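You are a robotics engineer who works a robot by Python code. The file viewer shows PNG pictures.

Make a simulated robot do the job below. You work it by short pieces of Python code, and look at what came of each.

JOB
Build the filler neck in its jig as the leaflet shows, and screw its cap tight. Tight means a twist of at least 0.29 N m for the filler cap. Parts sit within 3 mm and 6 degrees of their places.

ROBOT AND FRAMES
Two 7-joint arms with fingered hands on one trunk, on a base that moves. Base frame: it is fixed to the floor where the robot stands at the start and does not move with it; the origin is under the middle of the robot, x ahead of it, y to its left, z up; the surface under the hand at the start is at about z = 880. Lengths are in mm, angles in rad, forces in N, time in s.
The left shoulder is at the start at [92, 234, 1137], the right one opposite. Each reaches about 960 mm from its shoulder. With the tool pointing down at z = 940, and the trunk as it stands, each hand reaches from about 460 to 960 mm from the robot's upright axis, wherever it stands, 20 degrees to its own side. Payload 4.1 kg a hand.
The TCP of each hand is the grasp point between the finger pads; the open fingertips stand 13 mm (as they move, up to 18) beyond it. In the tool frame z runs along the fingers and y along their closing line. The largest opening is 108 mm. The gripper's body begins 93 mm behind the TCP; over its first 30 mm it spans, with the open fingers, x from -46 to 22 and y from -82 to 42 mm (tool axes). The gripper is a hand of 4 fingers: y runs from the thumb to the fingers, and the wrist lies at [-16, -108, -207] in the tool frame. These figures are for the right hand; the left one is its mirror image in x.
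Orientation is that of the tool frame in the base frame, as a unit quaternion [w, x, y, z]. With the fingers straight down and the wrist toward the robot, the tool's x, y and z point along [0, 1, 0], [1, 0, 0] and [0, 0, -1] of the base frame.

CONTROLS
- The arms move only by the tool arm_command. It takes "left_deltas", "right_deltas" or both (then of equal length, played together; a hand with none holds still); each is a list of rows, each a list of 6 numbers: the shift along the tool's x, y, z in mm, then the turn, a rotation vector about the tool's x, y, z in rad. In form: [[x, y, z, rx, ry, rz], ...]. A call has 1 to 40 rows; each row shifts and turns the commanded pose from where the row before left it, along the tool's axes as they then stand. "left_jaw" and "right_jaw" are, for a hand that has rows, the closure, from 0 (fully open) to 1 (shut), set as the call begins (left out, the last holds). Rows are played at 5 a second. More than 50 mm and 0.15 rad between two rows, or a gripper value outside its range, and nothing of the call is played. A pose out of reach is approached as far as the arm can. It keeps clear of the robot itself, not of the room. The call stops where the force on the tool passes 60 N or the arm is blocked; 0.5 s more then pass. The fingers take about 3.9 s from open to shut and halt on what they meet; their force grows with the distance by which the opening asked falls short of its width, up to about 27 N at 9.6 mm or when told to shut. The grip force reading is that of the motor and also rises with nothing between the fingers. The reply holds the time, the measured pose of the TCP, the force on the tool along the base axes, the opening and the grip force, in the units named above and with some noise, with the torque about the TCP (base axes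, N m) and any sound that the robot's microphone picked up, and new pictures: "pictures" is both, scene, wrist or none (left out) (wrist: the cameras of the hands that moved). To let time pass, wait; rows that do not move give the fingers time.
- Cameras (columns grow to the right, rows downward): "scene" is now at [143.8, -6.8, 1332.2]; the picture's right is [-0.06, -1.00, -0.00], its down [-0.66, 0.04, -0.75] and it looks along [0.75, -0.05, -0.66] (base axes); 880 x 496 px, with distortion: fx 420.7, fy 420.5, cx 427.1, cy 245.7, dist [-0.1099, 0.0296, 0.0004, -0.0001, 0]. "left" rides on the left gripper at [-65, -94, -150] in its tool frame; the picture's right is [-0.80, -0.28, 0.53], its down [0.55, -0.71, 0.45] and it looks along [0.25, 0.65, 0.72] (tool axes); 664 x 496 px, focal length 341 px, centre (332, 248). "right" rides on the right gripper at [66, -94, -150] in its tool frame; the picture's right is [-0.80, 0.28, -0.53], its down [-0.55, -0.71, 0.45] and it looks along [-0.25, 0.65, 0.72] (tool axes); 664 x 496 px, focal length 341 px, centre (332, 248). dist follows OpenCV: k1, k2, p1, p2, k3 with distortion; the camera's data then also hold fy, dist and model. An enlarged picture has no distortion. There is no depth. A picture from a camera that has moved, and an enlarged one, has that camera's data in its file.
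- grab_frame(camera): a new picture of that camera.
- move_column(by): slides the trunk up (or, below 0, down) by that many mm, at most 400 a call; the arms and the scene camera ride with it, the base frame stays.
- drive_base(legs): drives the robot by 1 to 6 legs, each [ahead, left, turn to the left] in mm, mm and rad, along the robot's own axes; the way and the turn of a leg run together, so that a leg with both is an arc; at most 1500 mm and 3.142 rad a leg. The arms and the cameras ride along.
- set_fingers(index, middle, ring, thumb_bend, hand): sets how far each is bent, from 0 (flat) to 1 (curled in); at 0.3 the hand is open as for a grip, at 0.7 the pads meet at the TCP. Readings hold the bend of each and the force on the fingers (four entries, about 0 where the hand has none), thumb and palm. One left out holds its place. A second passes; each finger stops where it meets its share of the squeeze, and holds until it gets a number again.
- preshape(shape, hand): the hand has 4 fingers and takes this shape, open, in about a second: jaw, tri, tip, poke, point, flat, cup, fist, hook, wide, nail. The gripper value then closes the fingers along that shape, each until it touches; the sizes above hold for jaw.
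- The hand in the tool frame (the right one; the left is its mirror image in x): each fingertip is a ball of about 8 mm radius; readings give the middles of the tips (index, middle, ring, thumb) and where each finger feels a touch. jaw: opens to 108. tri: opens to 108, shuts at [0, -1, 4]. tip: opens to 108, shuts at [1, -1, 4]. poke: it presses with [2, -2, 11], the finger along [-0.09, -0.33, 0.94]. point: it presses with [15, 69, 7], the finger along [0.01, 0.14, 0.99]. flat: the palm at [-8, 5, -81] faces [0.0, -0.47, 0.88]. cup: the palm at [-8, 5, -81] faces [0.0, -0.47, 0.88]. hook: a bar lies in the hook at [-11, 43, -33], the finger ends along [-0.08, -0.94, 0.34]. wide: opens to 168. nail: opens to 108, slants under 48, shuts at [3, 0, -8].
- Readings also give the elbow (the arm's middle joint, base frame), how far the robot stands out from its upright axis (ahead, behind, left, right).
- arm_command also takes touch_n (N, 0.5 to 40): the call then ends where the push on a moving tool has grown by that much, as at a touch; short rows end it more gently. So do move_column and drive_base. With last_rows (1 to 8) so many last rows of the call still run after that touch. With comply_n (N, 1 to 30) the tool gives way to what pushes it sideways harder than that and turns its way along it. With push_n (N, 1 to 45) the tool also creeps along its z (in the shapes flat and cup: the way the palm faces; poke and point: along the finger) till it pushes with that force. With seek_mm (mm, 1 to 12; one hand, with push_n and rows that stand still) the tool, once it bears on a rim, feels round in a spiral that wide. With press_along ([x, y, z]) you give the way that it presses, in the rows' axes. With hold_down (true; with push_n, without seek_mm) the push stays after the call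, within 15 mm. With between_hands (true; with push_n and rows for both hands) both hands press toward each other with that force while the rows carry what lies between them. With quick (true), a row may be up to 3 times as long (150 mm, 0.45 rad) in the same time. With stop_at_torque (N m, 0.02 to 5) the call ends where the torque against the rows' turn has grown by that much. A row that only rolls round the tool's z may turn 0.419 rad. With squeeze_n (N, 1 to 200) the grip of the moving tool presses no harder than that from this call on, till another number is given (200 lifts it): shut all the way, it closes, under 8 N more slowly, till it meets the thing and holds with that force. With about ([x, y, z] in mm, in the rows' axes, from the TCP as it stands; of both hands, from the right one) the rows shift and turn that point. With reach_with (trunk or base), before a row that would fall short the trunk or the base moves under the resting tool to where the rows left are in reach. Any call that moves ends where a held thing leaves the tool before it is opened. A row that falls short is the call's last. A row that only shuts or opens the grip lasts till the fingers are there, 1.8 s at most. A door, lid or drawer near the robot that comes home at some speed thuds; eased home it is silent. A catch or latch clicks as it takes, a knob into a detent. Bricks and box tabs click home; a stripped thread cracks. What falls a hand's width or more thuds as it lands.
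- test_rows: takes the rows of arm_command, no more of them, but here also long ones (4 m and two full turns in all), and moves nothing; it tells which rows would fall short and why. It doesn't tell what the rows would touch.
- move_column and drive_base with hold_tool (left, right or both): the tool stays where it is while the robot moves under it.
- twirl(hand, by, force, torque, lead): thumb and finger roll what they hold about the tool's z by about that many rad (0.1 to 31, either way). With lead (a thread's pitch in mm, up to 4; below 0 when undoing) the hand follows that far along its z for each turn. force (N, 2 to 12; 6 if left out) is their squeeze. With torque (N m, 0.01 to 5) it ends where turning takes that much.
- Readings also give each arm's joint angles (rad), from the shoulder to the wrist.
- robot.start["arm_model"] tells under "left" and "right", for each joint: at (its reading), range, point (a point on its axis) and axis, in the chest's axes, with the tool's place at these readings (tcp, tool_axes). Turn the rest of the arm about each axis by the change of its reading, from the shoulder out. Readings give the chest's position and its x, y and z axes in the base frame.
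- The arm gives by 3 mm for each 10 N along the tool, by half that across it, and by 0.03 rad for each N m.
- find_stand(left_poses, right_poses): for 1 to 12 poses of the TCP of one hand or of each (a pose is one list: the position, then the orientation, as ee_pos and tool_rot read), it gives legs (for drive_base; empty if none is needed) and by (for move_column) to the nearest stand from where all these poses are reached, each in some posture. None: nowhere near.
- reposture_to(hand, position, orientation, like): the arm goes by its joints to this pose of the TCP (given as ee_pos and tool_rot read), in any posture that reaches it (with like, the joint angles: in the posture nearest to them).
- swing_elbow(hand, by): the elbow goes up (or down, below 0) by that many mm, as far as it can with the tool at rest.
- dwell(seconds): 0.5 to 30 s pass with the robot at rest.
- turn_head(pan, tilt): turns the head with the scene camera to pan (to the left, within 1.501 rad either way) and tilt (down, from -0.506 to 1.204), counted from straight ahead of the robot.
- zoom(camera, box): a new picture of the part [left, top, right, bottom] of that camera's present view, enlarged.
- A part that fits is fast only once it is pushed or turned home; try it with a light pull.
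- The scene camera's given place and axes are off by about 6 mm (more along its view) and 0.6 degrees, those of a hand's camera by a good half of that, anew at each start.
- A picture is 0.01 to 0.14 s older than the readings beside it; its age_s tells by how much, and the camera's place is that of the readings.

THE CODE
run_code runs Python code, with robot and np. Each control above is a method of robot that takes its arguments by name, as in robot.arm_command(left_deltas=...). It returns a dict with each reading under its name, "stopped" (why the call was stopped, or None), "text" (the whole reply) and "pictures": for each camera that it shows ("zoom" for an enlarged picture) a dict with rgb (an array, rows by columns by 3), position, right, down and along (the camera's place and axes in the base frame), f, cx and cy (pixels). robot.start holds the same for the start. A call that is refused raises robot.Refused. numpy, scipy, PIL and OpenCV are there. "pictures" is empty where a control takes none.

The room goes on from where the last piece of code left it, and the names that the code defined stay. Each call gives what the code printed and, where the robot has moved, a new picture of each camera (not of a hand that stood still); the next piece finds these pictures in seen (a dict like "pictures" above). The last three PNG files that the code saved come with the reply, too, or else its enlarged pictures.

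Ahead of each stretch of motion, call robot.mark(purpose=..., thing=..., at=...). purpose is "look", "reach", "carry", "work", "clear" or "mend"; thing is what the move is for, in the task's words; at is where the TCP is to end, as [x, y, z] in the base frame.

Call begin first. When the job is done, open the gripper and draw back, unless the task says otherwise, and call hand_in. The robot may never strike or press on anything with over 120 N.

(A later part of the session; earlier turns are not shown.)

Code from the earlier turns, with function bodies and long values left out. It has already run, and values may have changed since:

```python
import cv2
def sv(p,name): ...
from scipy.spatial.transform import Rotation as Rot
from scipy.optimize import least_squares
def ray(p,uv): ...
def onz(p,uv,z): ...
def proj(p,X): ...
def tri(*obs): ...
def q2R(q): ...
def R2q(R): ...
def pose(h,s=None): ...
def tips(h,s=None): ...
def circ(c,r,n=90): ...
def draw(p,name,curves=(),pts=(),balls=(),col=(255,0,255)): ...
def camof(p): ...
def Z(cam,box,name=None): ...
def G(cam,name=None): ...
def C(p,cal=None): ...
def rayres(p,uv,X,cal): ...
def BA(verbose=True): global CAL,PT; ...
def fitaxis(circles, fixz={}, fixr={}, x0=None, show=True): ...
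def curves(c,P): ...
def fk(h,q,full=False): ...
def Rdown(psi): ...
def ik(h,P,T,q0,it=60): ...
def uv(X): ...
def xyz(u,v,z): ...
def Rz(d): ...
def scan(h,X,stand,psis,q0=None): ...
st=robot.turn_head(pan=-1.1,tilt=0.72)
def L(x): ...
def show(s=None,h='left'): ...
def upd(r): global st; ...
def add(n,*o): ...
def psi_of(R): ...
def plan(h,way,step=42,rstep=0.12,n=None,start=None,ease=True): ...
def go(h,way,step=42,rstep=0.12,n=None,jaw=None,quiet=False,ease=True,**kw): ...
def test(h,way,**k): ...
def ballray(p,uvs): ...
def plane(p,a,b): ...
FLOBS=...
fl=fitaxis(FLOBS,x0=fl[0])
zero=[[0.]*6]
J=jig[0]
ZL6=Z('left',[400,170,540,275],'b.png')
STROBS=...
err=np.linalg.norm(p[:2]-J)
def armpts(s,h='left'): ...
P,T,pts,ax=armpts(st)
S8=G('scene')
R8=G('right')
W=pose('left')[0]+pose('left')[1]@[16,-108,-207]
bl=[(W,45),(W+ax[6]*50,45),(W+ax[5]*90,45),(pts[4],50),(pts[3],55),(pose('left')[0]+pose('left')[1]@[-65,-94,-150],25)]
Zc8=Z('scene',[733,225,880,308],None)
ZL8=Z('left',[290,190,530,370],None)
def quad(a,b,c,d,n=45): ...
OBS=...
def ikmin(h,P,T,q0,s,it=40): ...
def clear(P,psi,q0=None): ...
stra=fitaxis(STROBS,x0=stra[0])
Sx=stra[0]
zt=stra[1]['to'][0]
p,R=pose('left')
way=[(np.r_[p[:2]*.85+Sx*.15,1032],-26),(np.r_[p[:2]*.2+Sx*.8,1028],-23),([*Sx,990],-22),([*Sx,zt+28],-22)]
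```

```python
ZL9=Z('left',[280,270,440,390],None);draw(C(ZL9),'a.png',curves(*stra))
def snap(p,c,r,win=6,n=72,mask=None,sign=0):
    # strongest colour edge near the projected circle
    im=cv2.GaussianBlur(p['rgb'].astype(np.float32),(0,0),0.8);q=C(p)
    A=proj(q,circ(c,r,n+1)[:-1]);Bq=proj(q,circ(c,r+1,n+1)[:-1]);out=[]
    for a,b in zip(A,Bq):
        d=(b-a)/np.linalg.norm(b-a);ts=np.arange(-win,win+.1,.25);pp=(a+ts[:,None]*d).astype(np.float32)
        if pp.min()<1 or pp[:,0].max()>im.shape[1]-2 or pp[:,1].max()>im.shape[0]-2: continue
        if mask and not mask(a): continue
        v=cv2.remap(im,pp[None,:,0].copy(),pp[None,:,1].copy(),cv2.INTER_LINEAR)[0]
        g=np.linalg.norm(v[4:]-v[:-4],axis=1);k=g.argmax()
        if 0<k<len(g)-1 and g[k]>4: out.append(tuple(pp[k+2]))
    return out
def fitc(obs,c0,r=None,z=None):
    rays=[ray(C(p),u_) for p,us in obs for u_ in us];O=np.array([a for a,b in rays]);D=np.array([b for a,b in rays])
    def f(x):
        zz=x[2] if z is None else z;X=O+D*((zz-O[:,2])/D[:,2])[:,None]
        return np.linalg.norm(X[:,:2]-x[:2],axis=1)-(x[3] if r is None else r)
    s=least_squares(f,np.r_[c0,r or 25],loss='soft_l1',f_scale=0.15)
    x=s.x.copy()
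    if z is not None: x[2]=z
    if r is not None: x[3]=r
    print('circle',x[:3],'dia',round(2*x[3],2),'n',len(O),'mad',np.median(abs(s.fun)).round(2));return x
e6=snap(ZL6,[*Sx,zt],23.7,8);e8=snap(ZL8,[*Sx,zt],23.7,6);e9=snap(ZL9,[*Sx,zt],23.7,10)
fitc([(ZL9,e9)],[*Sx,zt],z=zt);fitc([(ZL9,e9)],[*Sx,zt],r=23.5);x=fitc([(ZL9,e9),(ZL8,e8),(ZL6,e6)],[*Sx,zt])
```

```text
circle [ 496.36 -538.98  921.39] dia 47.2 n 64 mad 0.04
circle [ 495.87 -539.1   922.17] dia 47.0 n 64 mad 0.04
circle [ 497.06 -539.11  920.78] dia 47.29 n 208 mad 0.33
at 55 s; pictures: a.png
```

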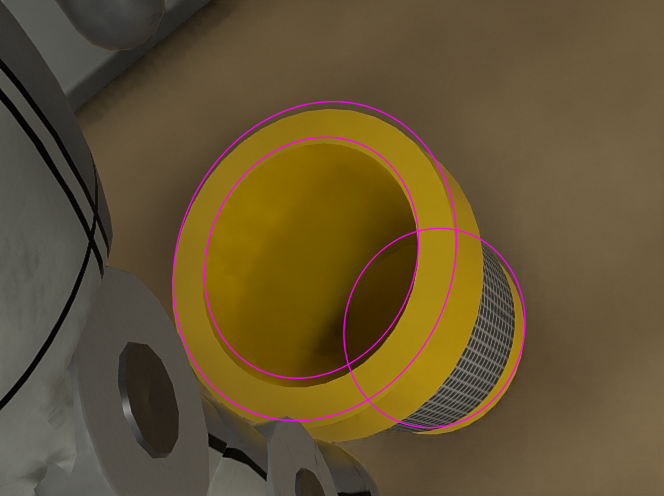

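```python
g=np.array([496.2,-539.0,921.0])
robot.mark(purpose='reach',thing='strainer',at=L(g))
go('left',[(g,-22)],step=12,jaw=0.44)
upd(robot.arm_command(left_deltas=zero*2,left_jaw=1.0,squeeze_n=9));show()
ZL10=Z('left',[250,240,430,375],'a.png')
```

```text
stopped: None | t 56.6 | pos [ 497.  -537.5  919.5] uv [ 618.16 -392.17  919.5 ] psi -21.8 z-axis [0.003, -0.001, -1.0]
  F [-0.2, 0.4, 0.0] M [0.01, 0.0, 0.01] w 60.7 gf 0.1 ff [0.1, 0.0, 0.0, 0.0, 0.0, 0.1] bend [0.48, 0.48, 0.95, 0.48]
  tips [[-8.7, 37.1, 4.5], [8.7, 38.2, 4.2], [27.5, -7.2, -59.8], [4.0, -37.7, 2.6]] q [1.663, 0.12, -1.682, 1.388, 0.976, -1.168, 1.728] elbow uv [ 423.72  -42.01 1218.2 ]
   left joints allow a turn about the tool's z of : [1.047, -0.698]
stopped: None | t 58.5 | pos [ 497.  -537.6  919.8] uv [ 618.18 -392.27  919.8 ] psi -21.8 z-axis [0.003, -0.001, -1.0]
  F [0.1, -0.1, 0.6] M [0.03, 0.02, -0.01] w 39.0 gf 9.2 ff [4.9, 3.6, 0.0, 0.1, 8.2, 0.0] bend [0.56, 0.56, 0.99, 0.55]
  tips [[-10.5, 27.2, 5.7], [9.2, 27.2, 3.6], [26.9, -7.9, -66.1], [1.8, -28.6, 3.1]] q [1.665, 0.12, -1.682, 1.388, 0.976, -1.166, 1.728] elbow uv [ 423.45  -40.22 1216.4 ]
   left_mean force : [-0.14, 0.03, -0.08]
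   left_touch : [[-8.0, 20.6, 4.4], [8.0, 21.3, 3.9], None, [0.5, -23.4, 3.8]]
   right_mean force : [0.13, -0.06, -0.08]
   left joints allow a turn about the tool's z of : [1.047, -0.698]
at 59 s; pictures: scene, left, a.png
```

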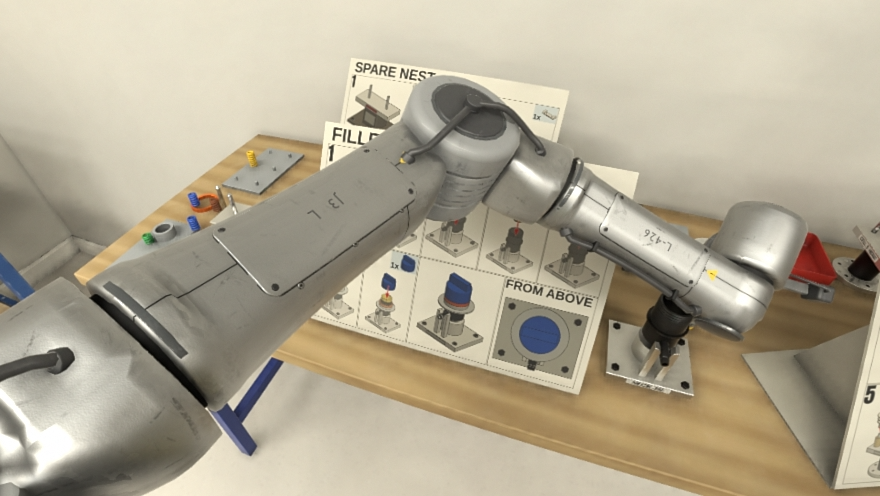

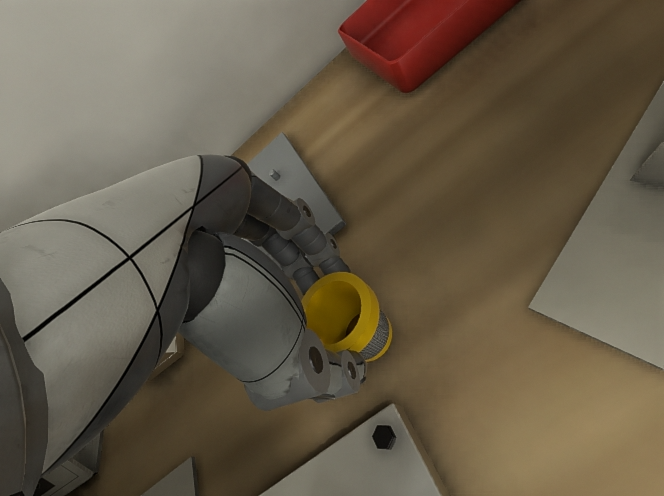

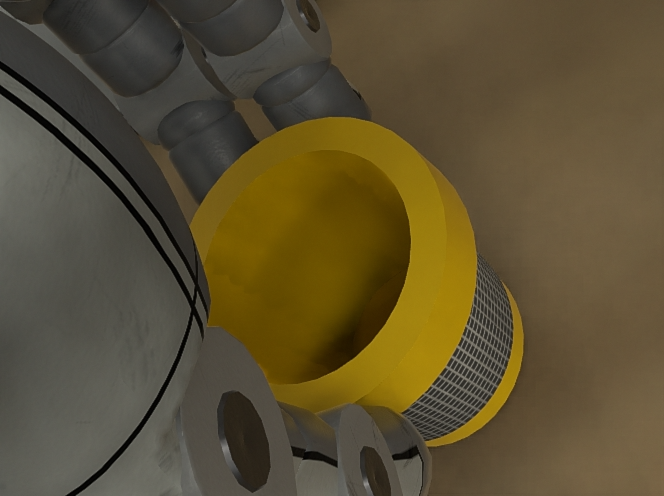

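```python
p,R=pose('left')
robot.mark(purpose='carry',thing='strainer',at=L([*J,1007]))
way=[(p+[0,0,70],-22),(np.r_[p[:2]*.85+J*.15,1056],-19),(np.r_[p[:2]*.25+J*.75,1064],-8),([*J,1052],-3)]
go('left',way,step=30,quiet=True)
upd(robot.dwell(seconds=0.5));show()
p,R=pose('left')
ZL11=Z('left',[270,255,470,405],None)
cv=[circ([*J,1000],23.5),circ(p+[0,0,1.7],23.6),circ(p+[0,0,-41],16.3)]
draw(C(ZL11),'a.png',cv)
Zj11=Z('scene',[590,245,790,358],None);draw(C(Zj11),'b.png',cv)
```

```text
stopped: None | t 61.7 | pos [ 424.4 -455.7 1052.2] uv [ 527.02 -331.71 1052.2 ] psi -2.9 z-axis [0.0, 0.0, -1.0]
  F [0.0, -0.4, -0.7] M [0.05, -0.01, 0.06] w 38.0 gf 9.0 ff [5.2, 3.6, 0.0, 0.0, 8.7, 0.1] bend [0.56, 0.56, 1.0, 0.55]
  tips [[-10.2, 25.9, 4.0], [9.4, 26.1, 4.6], [26.5, -3.5, -71.2], [1.8, -28.6, 3.1]] q [1.885, 0.316, -1.532, 1.834, 1.236, -1.566, 2.138] elbow uv [ 415.73    2.95 1327.6 ]
   left_mean force : [0.18, 0.04, -0.29]
   left_touch : [[-7.7, 20.9, 3.9], [8.0, 21.1, 4.2], None, [1.2, -24.0, 3.4]]
   right_mean force : [0.27, -0.17, 0.22]
at 62 s; pictures: scene, left, a.png, b.png
```

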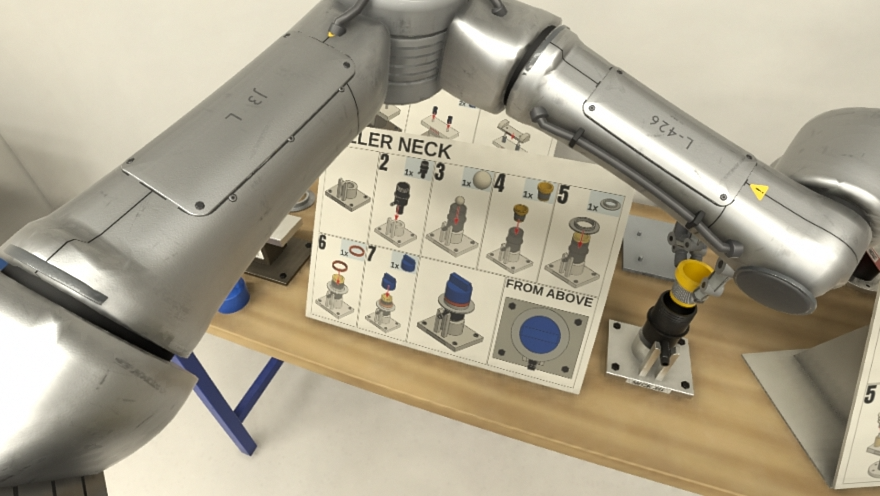

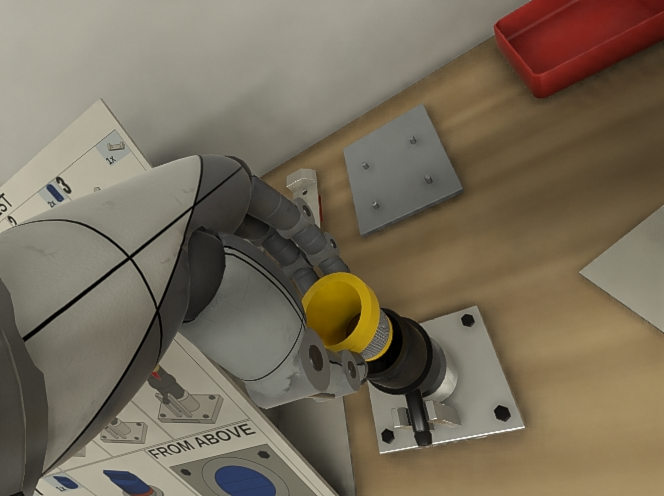

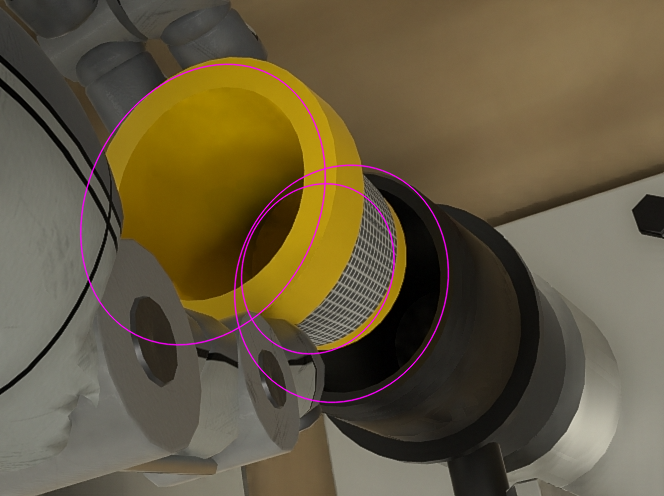

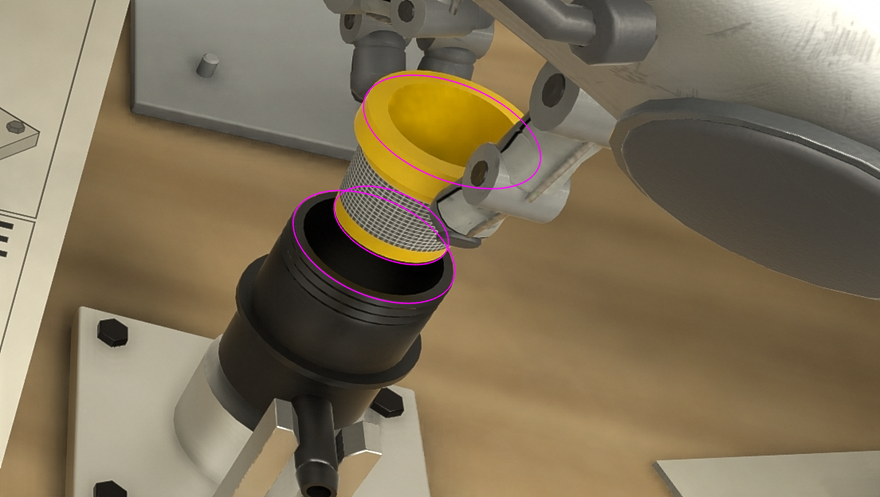

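```python
p,R=pose('left')
x=fitc([(ZL11,snap(ZL11,p+[1.4,0,1.7],23.6,5,mask=lambda a:a[0]>110 and a[1]<300)),(Zj11,snap(Zj11,p+[1.4,0,1.7],23.6,4,mask=lambda a:a[0]<460 or a[1]<110))],p+[1,0,2])
d=np.r_[J+[-.4,0]-x[:2],0];print(d)
w1=p+d+[0,0,-10];w2=np.r_[w1[:2],1013];w3=np.r_[w1[:2],1003]
rows=plan('left',[(w1,R)],n=2)+plan('left',[(w2,R)],n=6,start=(w1,R),ease=False)+plan('left',[(w3,R)],n=7,start=(w2,R),ease=False)
upd(robot.arm_command(left_deltas=rows,touch_n=3));show()
Zj12=Z('scene',[600,270,760,360],'a.png')
ZR12=Z('right',[60,360,210,472],'b.png')
```

```text
circle [ 424.67 -455.85 1055.64] dia 47.25 n 28 mad 0.21
[0.36 0.81 0.  ]
stopped: stopped in row 15 (left hand): the force on the tool changed by as much as was asked; the commanded pose now lies on the row's line, as far along as the tool got | t 65.2 | pos [ 425.1 -452.8 1009. ] uv [ 526.95 -328.73 1009.  ] psi -2.9 z-axis [0.0, 0.0, -1.0]
  F [0.4, -0.5, 0.8] M [-0.02, 0.0, 0.03] w 39.1 gf 8.7 ff [5.2, 3.8, 0.1, 0.0, 8.7, 0.0] bend [0.56, 0.57, 1.0, 0.55]
  tips [[-10.2, 25.9, 4.0], [9.4, 26.1, 4.6], [26.5, -3.5, -71.2], [1.8, -28.6, 3.1]] q [1.82, 0.29, -1.585, 1.84, 1.159, -1.546, 2.18] elbow uv [ 421.84    1.77 1302.7 ]
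   left_touch : [[-8.4, 21.0, 4.3], [7.1, 21.7, 4.1], None, [1.2, -24.4, 2.4]]
   left joints allow a turn about the tool's z of : [3.491, -1.222]
   stopped in row 15 (left hand) : the force on the tool changed by as much as was asked; the commanded pose now lies on the row's line, as far along as the tool got
at 65 s; pictures: scene, left, a.png, b.png
```

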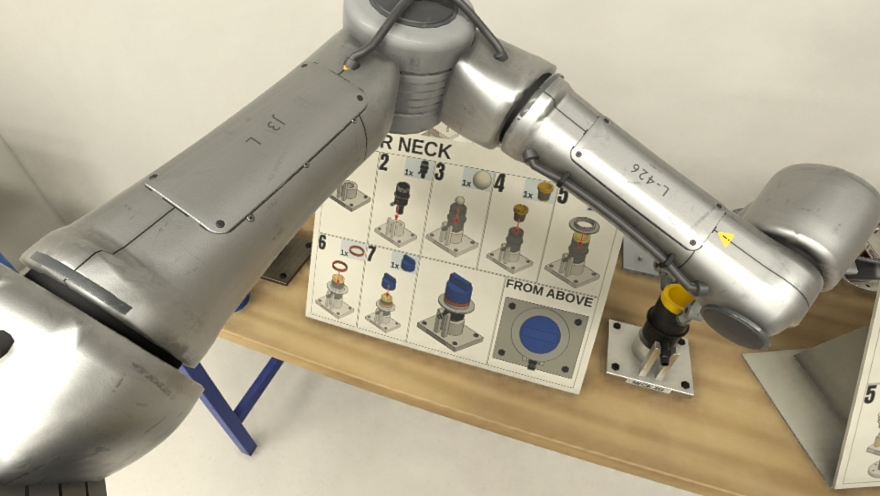

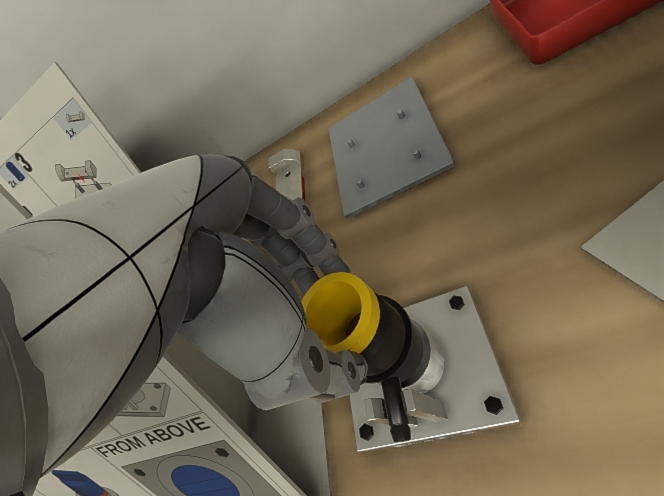

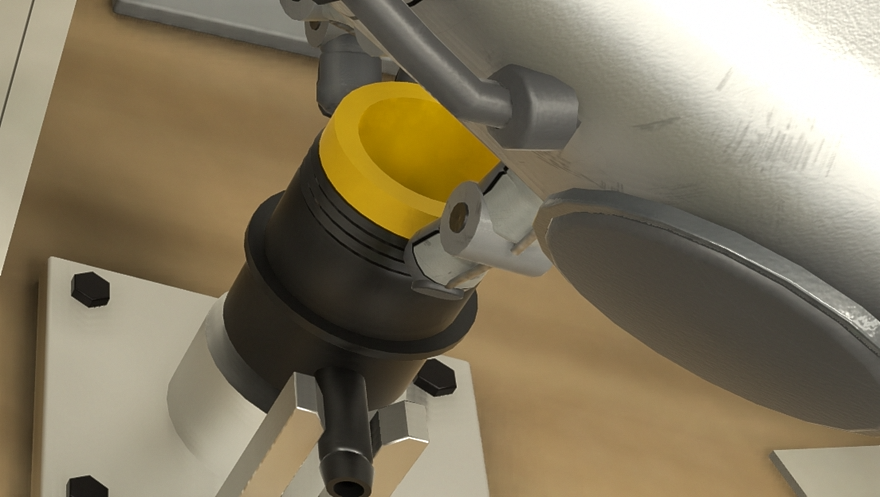

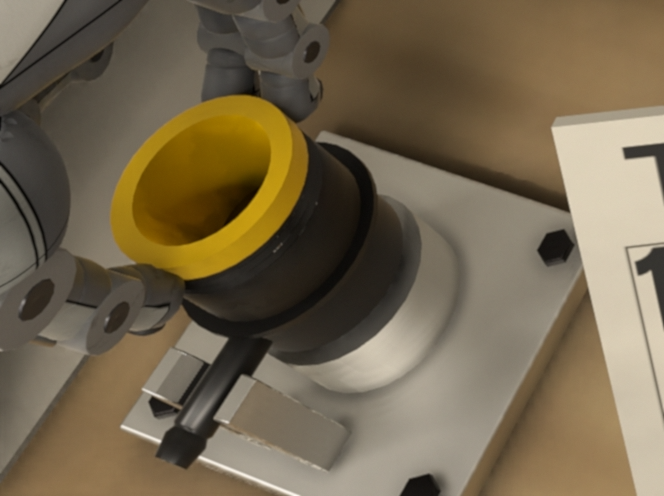

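```python
fl=fitaxis(FLOBS,x0=fl[0]);Fx=fl[0]
q=clear([*Fx,1100],-15);q=clear([*Fx,895],-15,q)
p,R=pose('left')
robot.mark(purpose='clear',thing='strainer',at=L(p+[0,0,45]))
upd(robot.arm_command(left_deltas=zero,left_jaw=0.41));show()
robot.mark(purpose='reach',thing='flange',at=L([*Fx,895]))
way=[(p+[0,0,50],R),([*J,1160],-6),(xyz(565,-250,1220),-10),(xyz(630,0,1228),-15),(xyz(670,290,1212),-15),(xyz(688,378,1120),-15),([*Fx,1000],-15),([*Fx,925],-15)]
r=test('left',way,step=46)
if r['text'].startswith('every'):
    go('left',way,step=46,quiet=True);upd(robot.dwell(seconds=0.5));show()
    ZL13=Z('left',[260,240,460,390],None);draw(C(ZL13),'a.png',curves(*fl))
    Zf13=Z('scene',[225,155,372,238],None);draw(C(Zf13),'b.png',curves(*fl))
```

```text
axis [765.99 183.86] {'o': (882.3, 84.1), 'ti': (890.9, 49.1), 'to': (890.7, 58.8)} rms 0.54
-15 [ 2.1   0.63 -3.7   1.38  1.47  0.84  1.6 ] elbow [ 370.  146. 1418.] []
-15 [ 1.79  0.66 -3.38  1.36  1.83  0.63  1.19] elbow [ 405.  181. 1307.] [('fore', 'nest', 20)]
stopped: None | t 66.8 | pos [ 425.2 -452.8 1008.8] uv [ 527.05 -328.7  1008.8 ] psi -2.9 z-axis [0.0, 0.0, -1.0]
  F [0.2, -0.4, -1.3] M [-0.01, 0.03, 0.0] w 65.0 gf 0.1 ff [0.0, 0.0, 0.0, 0.0, 0.1, 0.0] bend [0.46, 0.47, 0.95, 0.45]
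  tips [[-10.0, 39.5, 4.0], [9.0, 39.2, 4.3], [26.7, -7.1, -59.6], [4.5, -40.0, 4.0]] q [1.82, 0.29, -1.585, 1.84, 1.159, -1.546, 2.18] elbow uv [ 421.84    1.77 1302.7 ]
   left_mean force : [0.14, -0.09, 0.28]
   right_mean force : [0.25, 0.03, 0.16]
   left joints allow a turn about the tool's z of : [3.491, -1.222]
28 rows: every row is in reach
left fingertips at the last pose, as now bent (base frame): [[801.0, 162.0, 917.0], [806.0, 180.0, 917.0], [767.0, 210.0, 981.0], [729.0, 196.0, 919.0]]
stopped: None | t 73.9 | pos [768.2 182.2 918.2] uv [695.85 373.   918.2 ] psi -14.8 z-axis [-0.003, -0.002, -1.0]
  F [0.0, -0.4, -0.1] M [0.0, -0.03, -0.01] w 65.1 gf 0.1 ff [0.0, 0.0, 0.1, 0.0, 0.0, 0.1] bend [0.46, 0.47, 0.95, 0.45]
  tips [[-10.0, 39.5, 4.0], [9.0, 39.2, 4.3], [26.7, -7.1, -59.6], [4.5, -40.0, 4.0]] q [1.159, 1.349, -1.436, 1.431, 1.384, -0.616, 0.501] elbow uv [ 252.04  394.78 1221.6 ]
   left_mean force : [0.37, -0.22, 0.22]
   right_mean force : [-0.23, -0.23, -0.12]
at 74 s; pictures: scene, left, a.png, b.png
```

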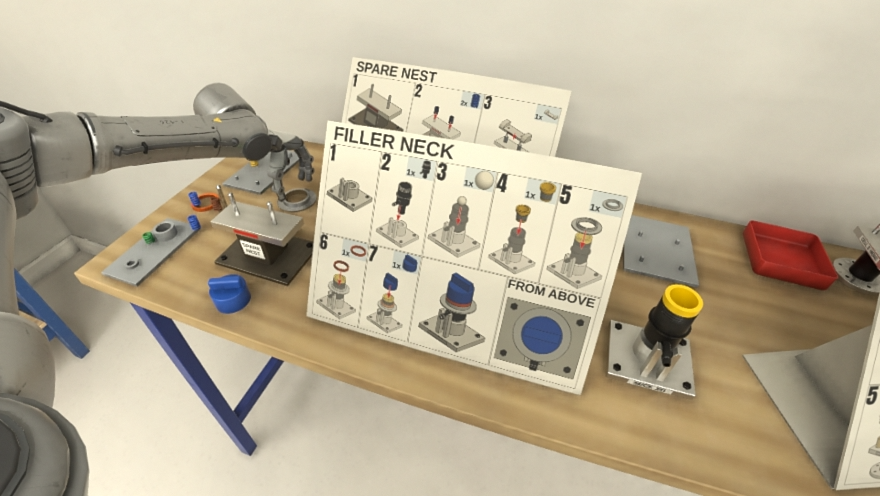

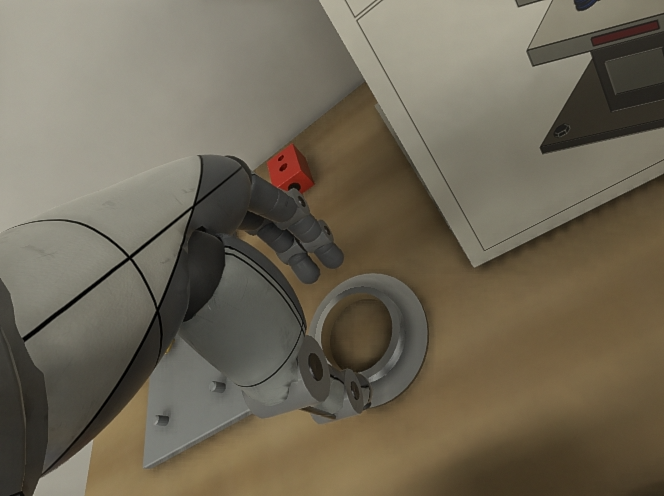

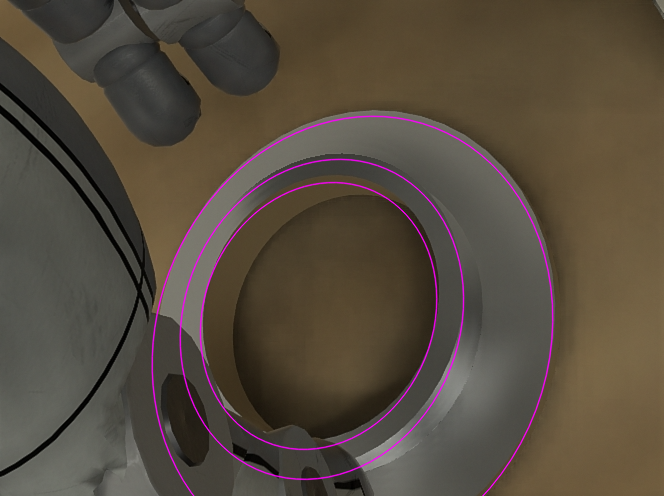

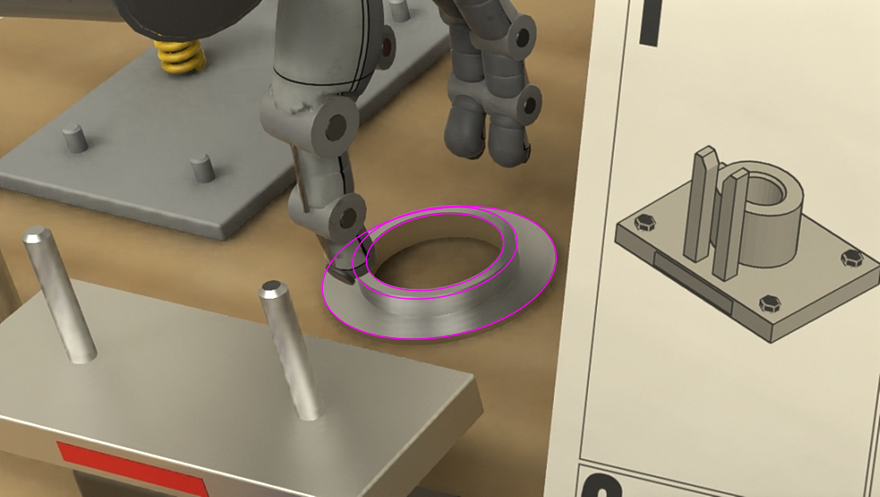

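```python
eo=snap(ZL13,[Fx[0]+1,Fx[1],882.3],42,6,mask=lambda a:a[1]<300 or a[0]>420)
xo=fitc([(ZL13,eo)],[*Fx,882.3],z=882.3);fitc([(ZL13,eo)],[*Fx,882.3],r=42)
ei=snap(ZL13,[Fx[0]+1,Fx[1],890.8],24.6,5,mask=lambda a:a[1]<400)
fitc([(ZL13,ei)],[*Fx,890.8],z=890.8)
fitc([(ZL13,eo),(Zf13,snap(Zf13,[*Fx,882.3],42,3,mask=lambda a:a[0]>370))],[*Fx,882.3])
clear([*Fx,893],-15)
Zj13=Z('scene',[585,270,765,372],None)
ZR13=Z('right',[60,360,210,472],None)
es=snap(Zj13,[*J,1010],23.6,7);er=snap(ZR13,[*J,1010],23.6,7)
es2=snap(Zj13,[*J,1010],17.9,7);er2=snap(ZR13,[*J,1010],17.9,7)
xs=fitc([(Zj13,es),(ZR13,er)],[*J,1010]);xs2=fitc([(Zj13,es2),(ZR13,er2)],[*J,1010])
cv=[circ(xs[:3],xs[3]),circ(xs2[:3],xs2[3]),circ([*J,965],27.6)]
draw(C(Zj13),'a.png',cv);draw(C(ZR13),'b.png',cv)
```

```text
circle [766.64 182.64 882.3 ] dia 83.96 n 30 mad 0.04
circle [766.69 182.66 882.21] dia 84.0 n 30 mad 0.04
circle [766.89 182.87 890.8 ] dia 49.22 n 32 mad 0.08
circle [766.29 183.97 882.37] dia 84.15 n 80 mad 0.25
-15 [ 1.12  1.31 -1.45  1.39  1.36 -0.57  0.5 ] elbow [ 258.  390. 1205.] [('fore', 'nest', 46)]
circle [ 426.49 -455.85 1009.61] dia 47.09 n 132 mad 0.08
circle [ 426.49 -455.84 1009.61] dia 35.76 n 139 mad 0.09
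at 74 s; pictures: a.png, b.png
```

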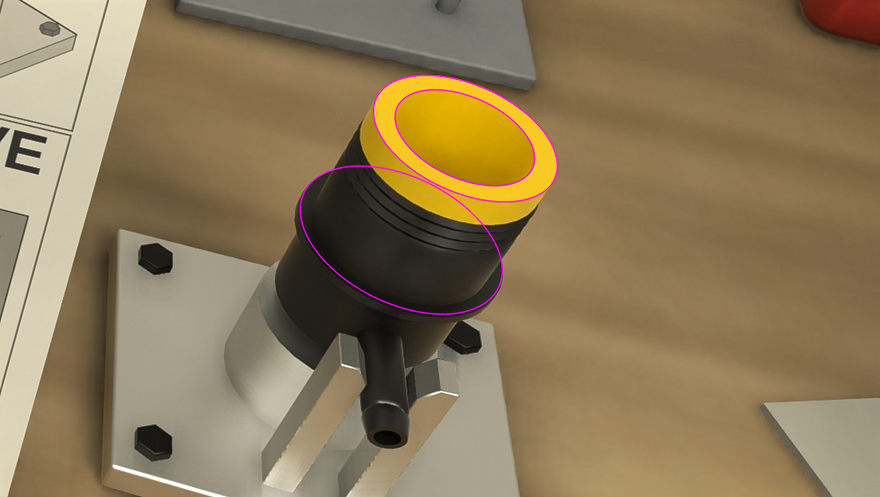

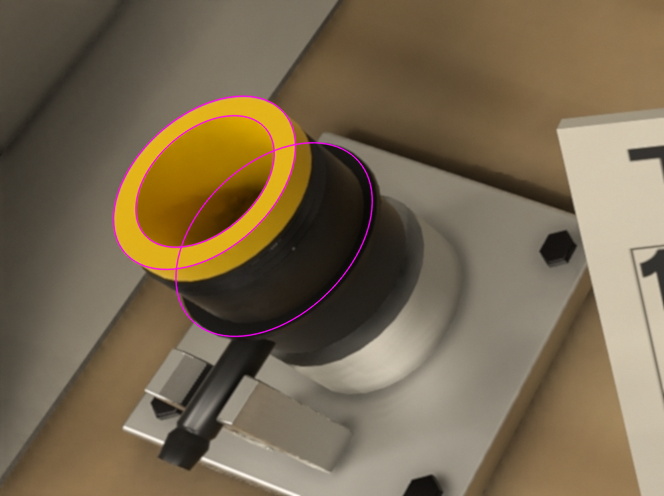

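```python
g=np.array([766.3,183.2]);Rn=Rdown(-15)
robot.mark(purpose='reach',thing='flange',at=L([*g,894.5]))
w1=np.r_[g,906];w2=np.r_[g,898];w3=np.r_[g,891]
rows=plan('left',[(w1,Rn)],n=3)+plan('left',[(w2,Rn)],n=2,start=(w1,Rn))+plan('left',[(w3,Rn)],n=8,start=(w2,Rn),ease=False)
upd(robot.arm_command(left_deltas=rows,touch_n=1.8));show()
ZL14=Z('left',[250,230,450,380],'a.png');Zf14=Z('scene',[225,155,372,238],'b.png')
```

```text
stopped: None | t 77.0 | pos [764.4 183.  895.1] uv [691.97 372.8  895.1 ] psi -15.3 z-axis [-0.001, -0.006, -1.0]
  F [-0.2, 0.1, 0.6] M [-0.03, -0.08, 0.01] w 65.1 gf 0.0 ff [0.1, 1.5, 0.1, 0.1, 0.1, 0.0] bend [0.46, 0.47, 0.95, 0.45]
  tips [[-10.0, 39.5, 4.0], [8.8, 40.0, 4.2], [26.7, -7.1, -59.6], [4.5, -40.0, 4.0]] q [1.119, 1.33, -1.438, 1.414, 1.361, -0.576, 0.503] elbow uv [ 253.99  396.02 1206.4 ]
   left_touch : [None, [13.4, 39.0, 12.4], None, None]
   left joints allow a turn about the tool's z of : [0.0, -2.094]
at 77 s; pictures: scene, left, a.png, b.png
```

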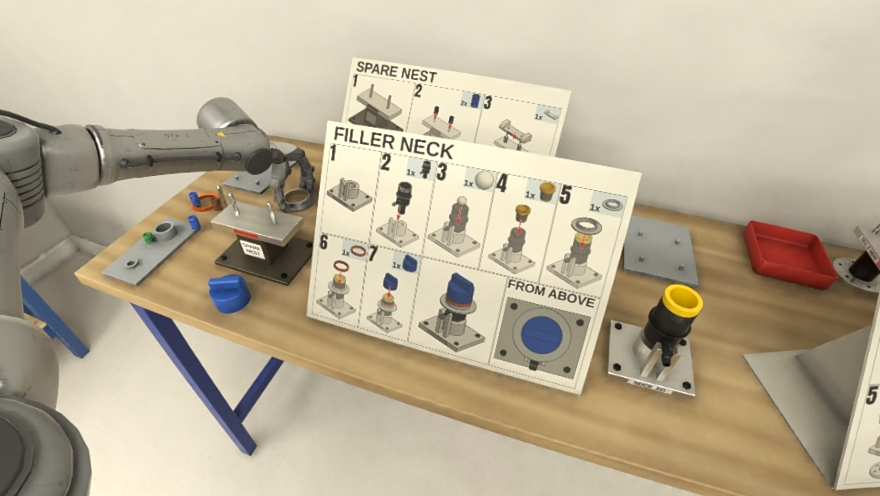

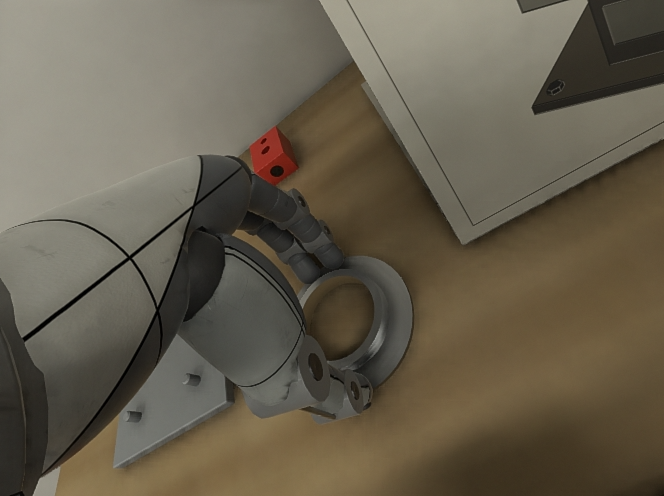

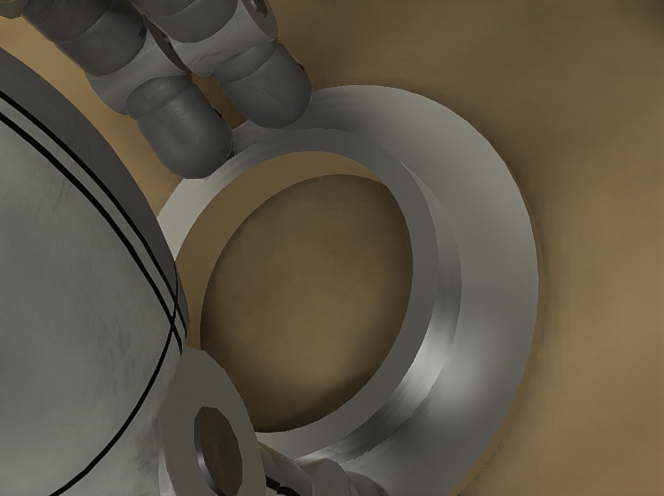

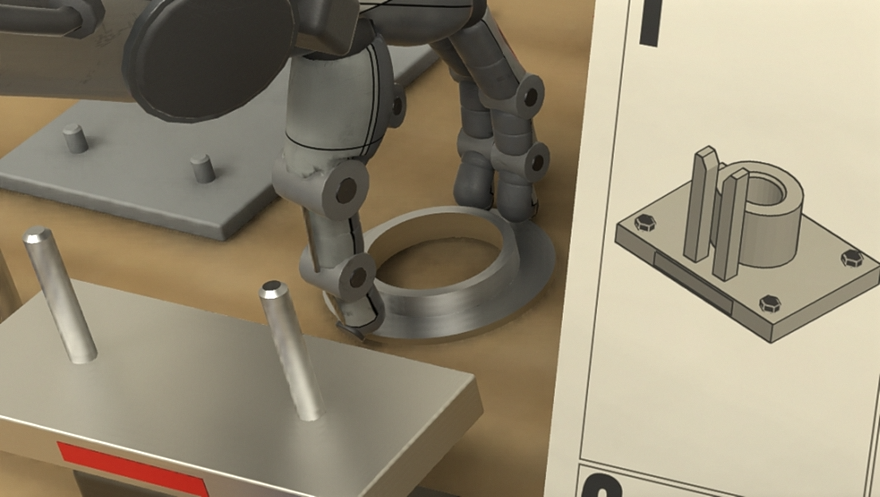

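```python
upd(robot.arm_command(left_deltas=[[0.3,1.0,0,0,0,0],[0.3,0.8,0,0,0,0]]+zero*5,left_jaw=1.0,squeeze_n=9));show()
ZL15=Z('left',[250,230,450,380],'a.png');Zf15=Z('scene',[225,155,372,238],'b.png')
```

```text
stopped: None | t 78.9 | pos [766.1 183.  896.1] uv [693.61 373.23 896.1 ] psi -15.4 z-axis [0.002, 0.001, -1.0]
  F [0.6, -0.3, 2.7] M [-0.06, -0.09, -0.01] w 49.2 gf 9.4 ff [7.8, 3.6, 0.0, 0.0, 8.2, 0.0] bend [0.52, 0.52, 1.0, 0.52]
  tips [[-9.2, 32.1, 3.4], [9.4, 32.4, 4.1], [26.5, -6.3, -68.9], [2.8, -35.1, 3.0]] q [1.121, 1.325, -1.436, 1.408, 1.358, -0.576, 0.499] elbow uv [ 255.41  392.99 1208.4 ]
   left_mean force : [0.66, -0.17, 3.04]
   left_touch : [[-11.3, 27.3, 7.9], [8.5, 27.8, 4.8], None, [2.1, -29.0, 3.6]]
   right_mean force : [-0.04, 0.0, 0.09]
   left joints allow a turn about the tool's z of : [0.0, -2.094]
at 79 s; pictures: scene, left, a.png, b.png
```

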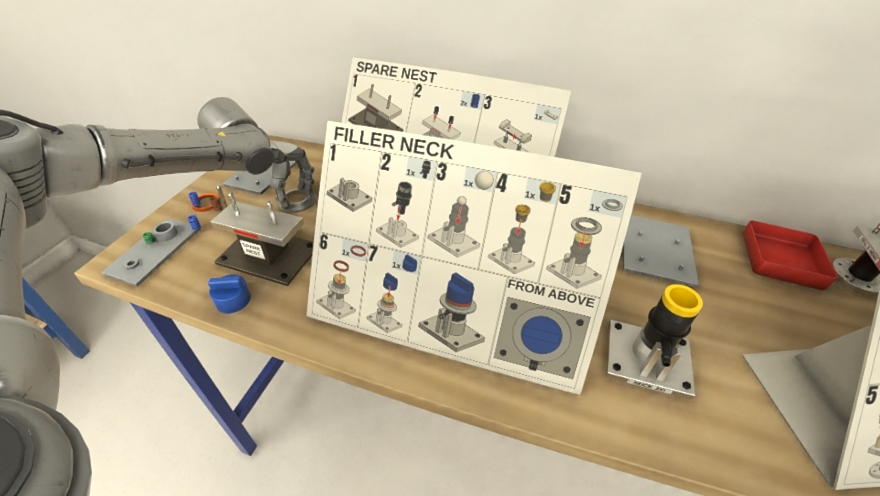

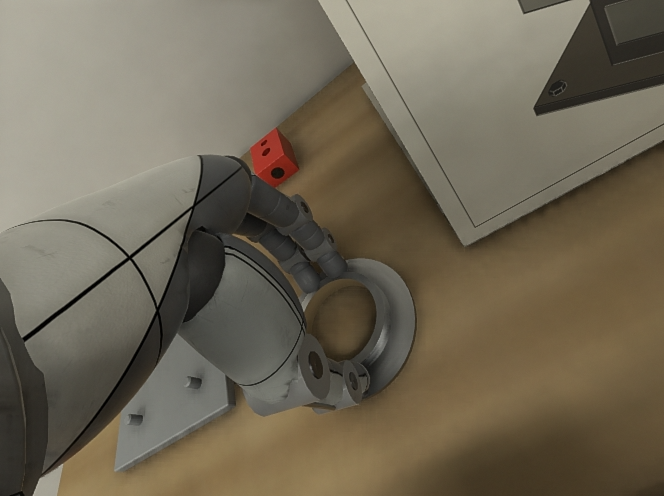

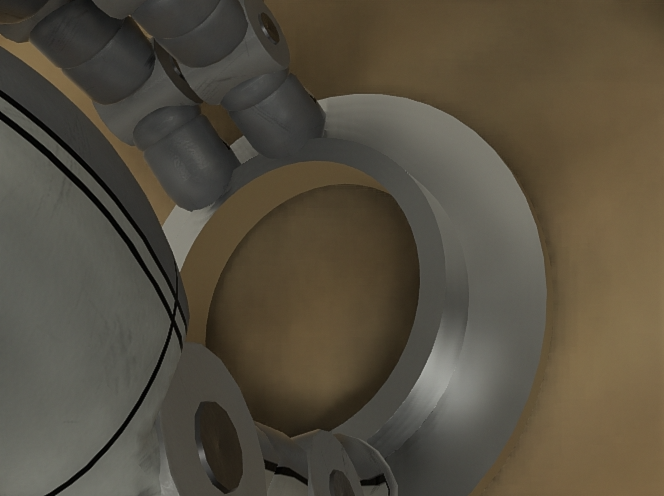

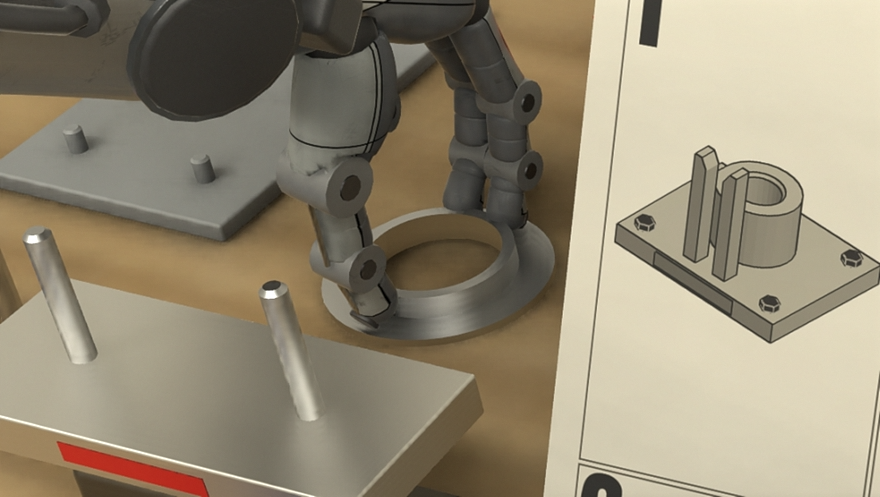

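```python
p,R=pose('left')
robot.mark(purpose='carry',thing='flange',at=L([*J,982]))
upd(robot.arm_command(left_deltas=[[0,0,-4.,0,0,0],[0,0,-8.,0,0,0],[0,0,-10.,0,0,0],[0,0,-10.,0,0,0]]));show()
ZL16=Z('left',[250,230,450,380],'a.png');Zf16=Z('scene',[225,150,372,233],'b.png')
```

```text
stopped: None | t 80.2 | pos [766.7 182.  925.2] uv [694.45 372.42 925.2 ] psi -15.3 z-axis [-0.002, 0.006, -1.0]
  F [0.3, -0.6, -1.6] M [0.02, -0.03, 0.0] w 48.6 gf 8.9 ff [4.7, 3.5, 0.1, 0.1, 8.0, 0.0] bend [0.52, 0.52, 1.0, 0.51]
  tips [[-9.1, 31.3, 5.1], [9.4, 32.4, 4.1], [27.6, -3.8, -70.7], [2.8, -35.1, 3.0]] q [1.157, 1.354, -1.415, 1.433, 1.391, -0.637, 0.476] elbow uv [ 248.51  395.6  1222.  ]
   left_touch : [[-8.2, 25.6, 4.4], [7.7, 27.8, 3.7], None, [2.4, -29.1, 4.7]]
   left joints allow a turn about the tool's z of : [0.873, -2.094]
at 80 s; pictures: scene, left, a.png, b.png
```

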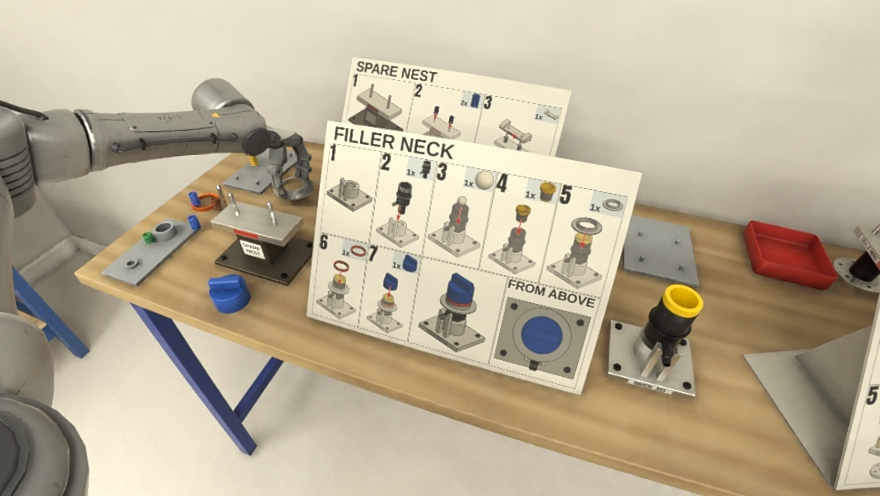

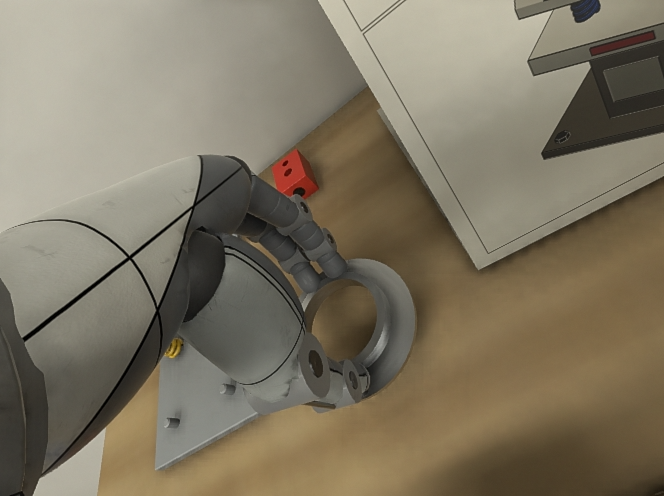

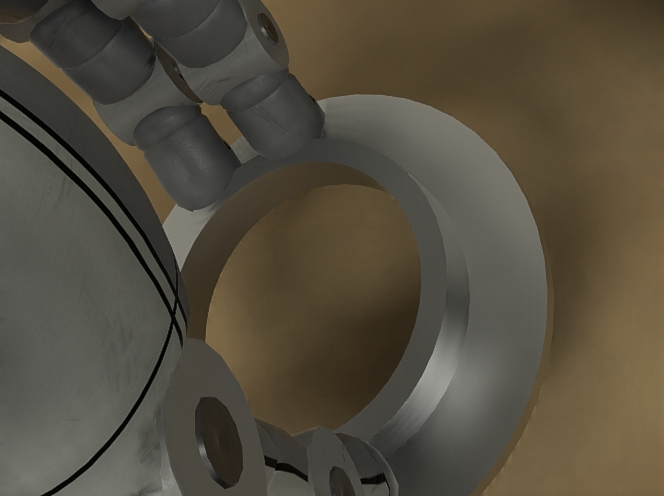

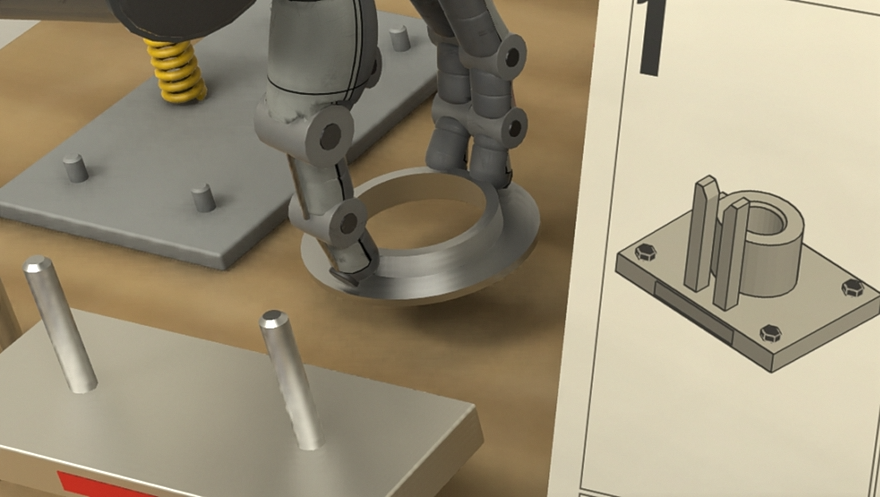

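```python
N=np.array([426.0,-455.4])
way=[([*Fx,1010],-15),(xyz(688,376,1125),-15),(xyz(665,290,1222),-15),(xyz(630,0,1238),-12),(xyz(565,-255,1230),-2),([*N,1160],6),([*N,1050],6)]
r=test('left',way,step=40)
if r['text'].startswith('every'):
    go('left',way,step=40,quiet=True);print(st['stopped']);upd(robot.dwell(seconds=0.5));show()
    ZL17=Z('left',[260,240,460,390],'a.png');Zj17=Z('scene',[600,240,780,342],'b.png');ZR17=Z('right',[40,345,200,465],'c.png')
```

```text
31 rows: every row is in reach
left fingertips at the last pose, as now bent (base frame): [[457.0, -460.0, 1048.0], [456.0, -441.0, 1049.0], [418.0, -426.0, 1124.0], [390.0, -455.0, 1050.0]]
None
stopped: None | t 88.1 | pos [ 425.5 -455.2 1052.6] uv [ 527.95 -330.95 1052.6 ] psi 5.8 z-axis [-0.001, -0.004, -1.0]
  F [1.4, 0.0, -0.3] M [-0.01, 0.02, 0.0] w 48.6 gf 8.8 ff [4.6, 4.0, 0.0, 0.1, 7.6, 0.0] bend [0.52, 0.52, 1.0, 0.51]
  tips [[-10.1, 30.4, 5.4], [9.2, 32.2, 3.9], [27.6, -3.8, -70.7], [2.8, -35.1, 3.0]] q [1.904, 0.279, -1.531, 1.78, 1.307, -1.634, 2.25] elbow uv [ 412.66  -13.18 1334.6 ]
   left_mean force : [0.18, -0.2, -1.62]
   left_touch : [[-9.4, 26.5, 5.1], [7.0, 27.3, 3.8], None, [2.4, -28.4, 5.6]]
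   right_mean force : [-0.03, 0.04, -0.16]
at 88 s; pictures: scene, left, a.png, b.png, c.png
```

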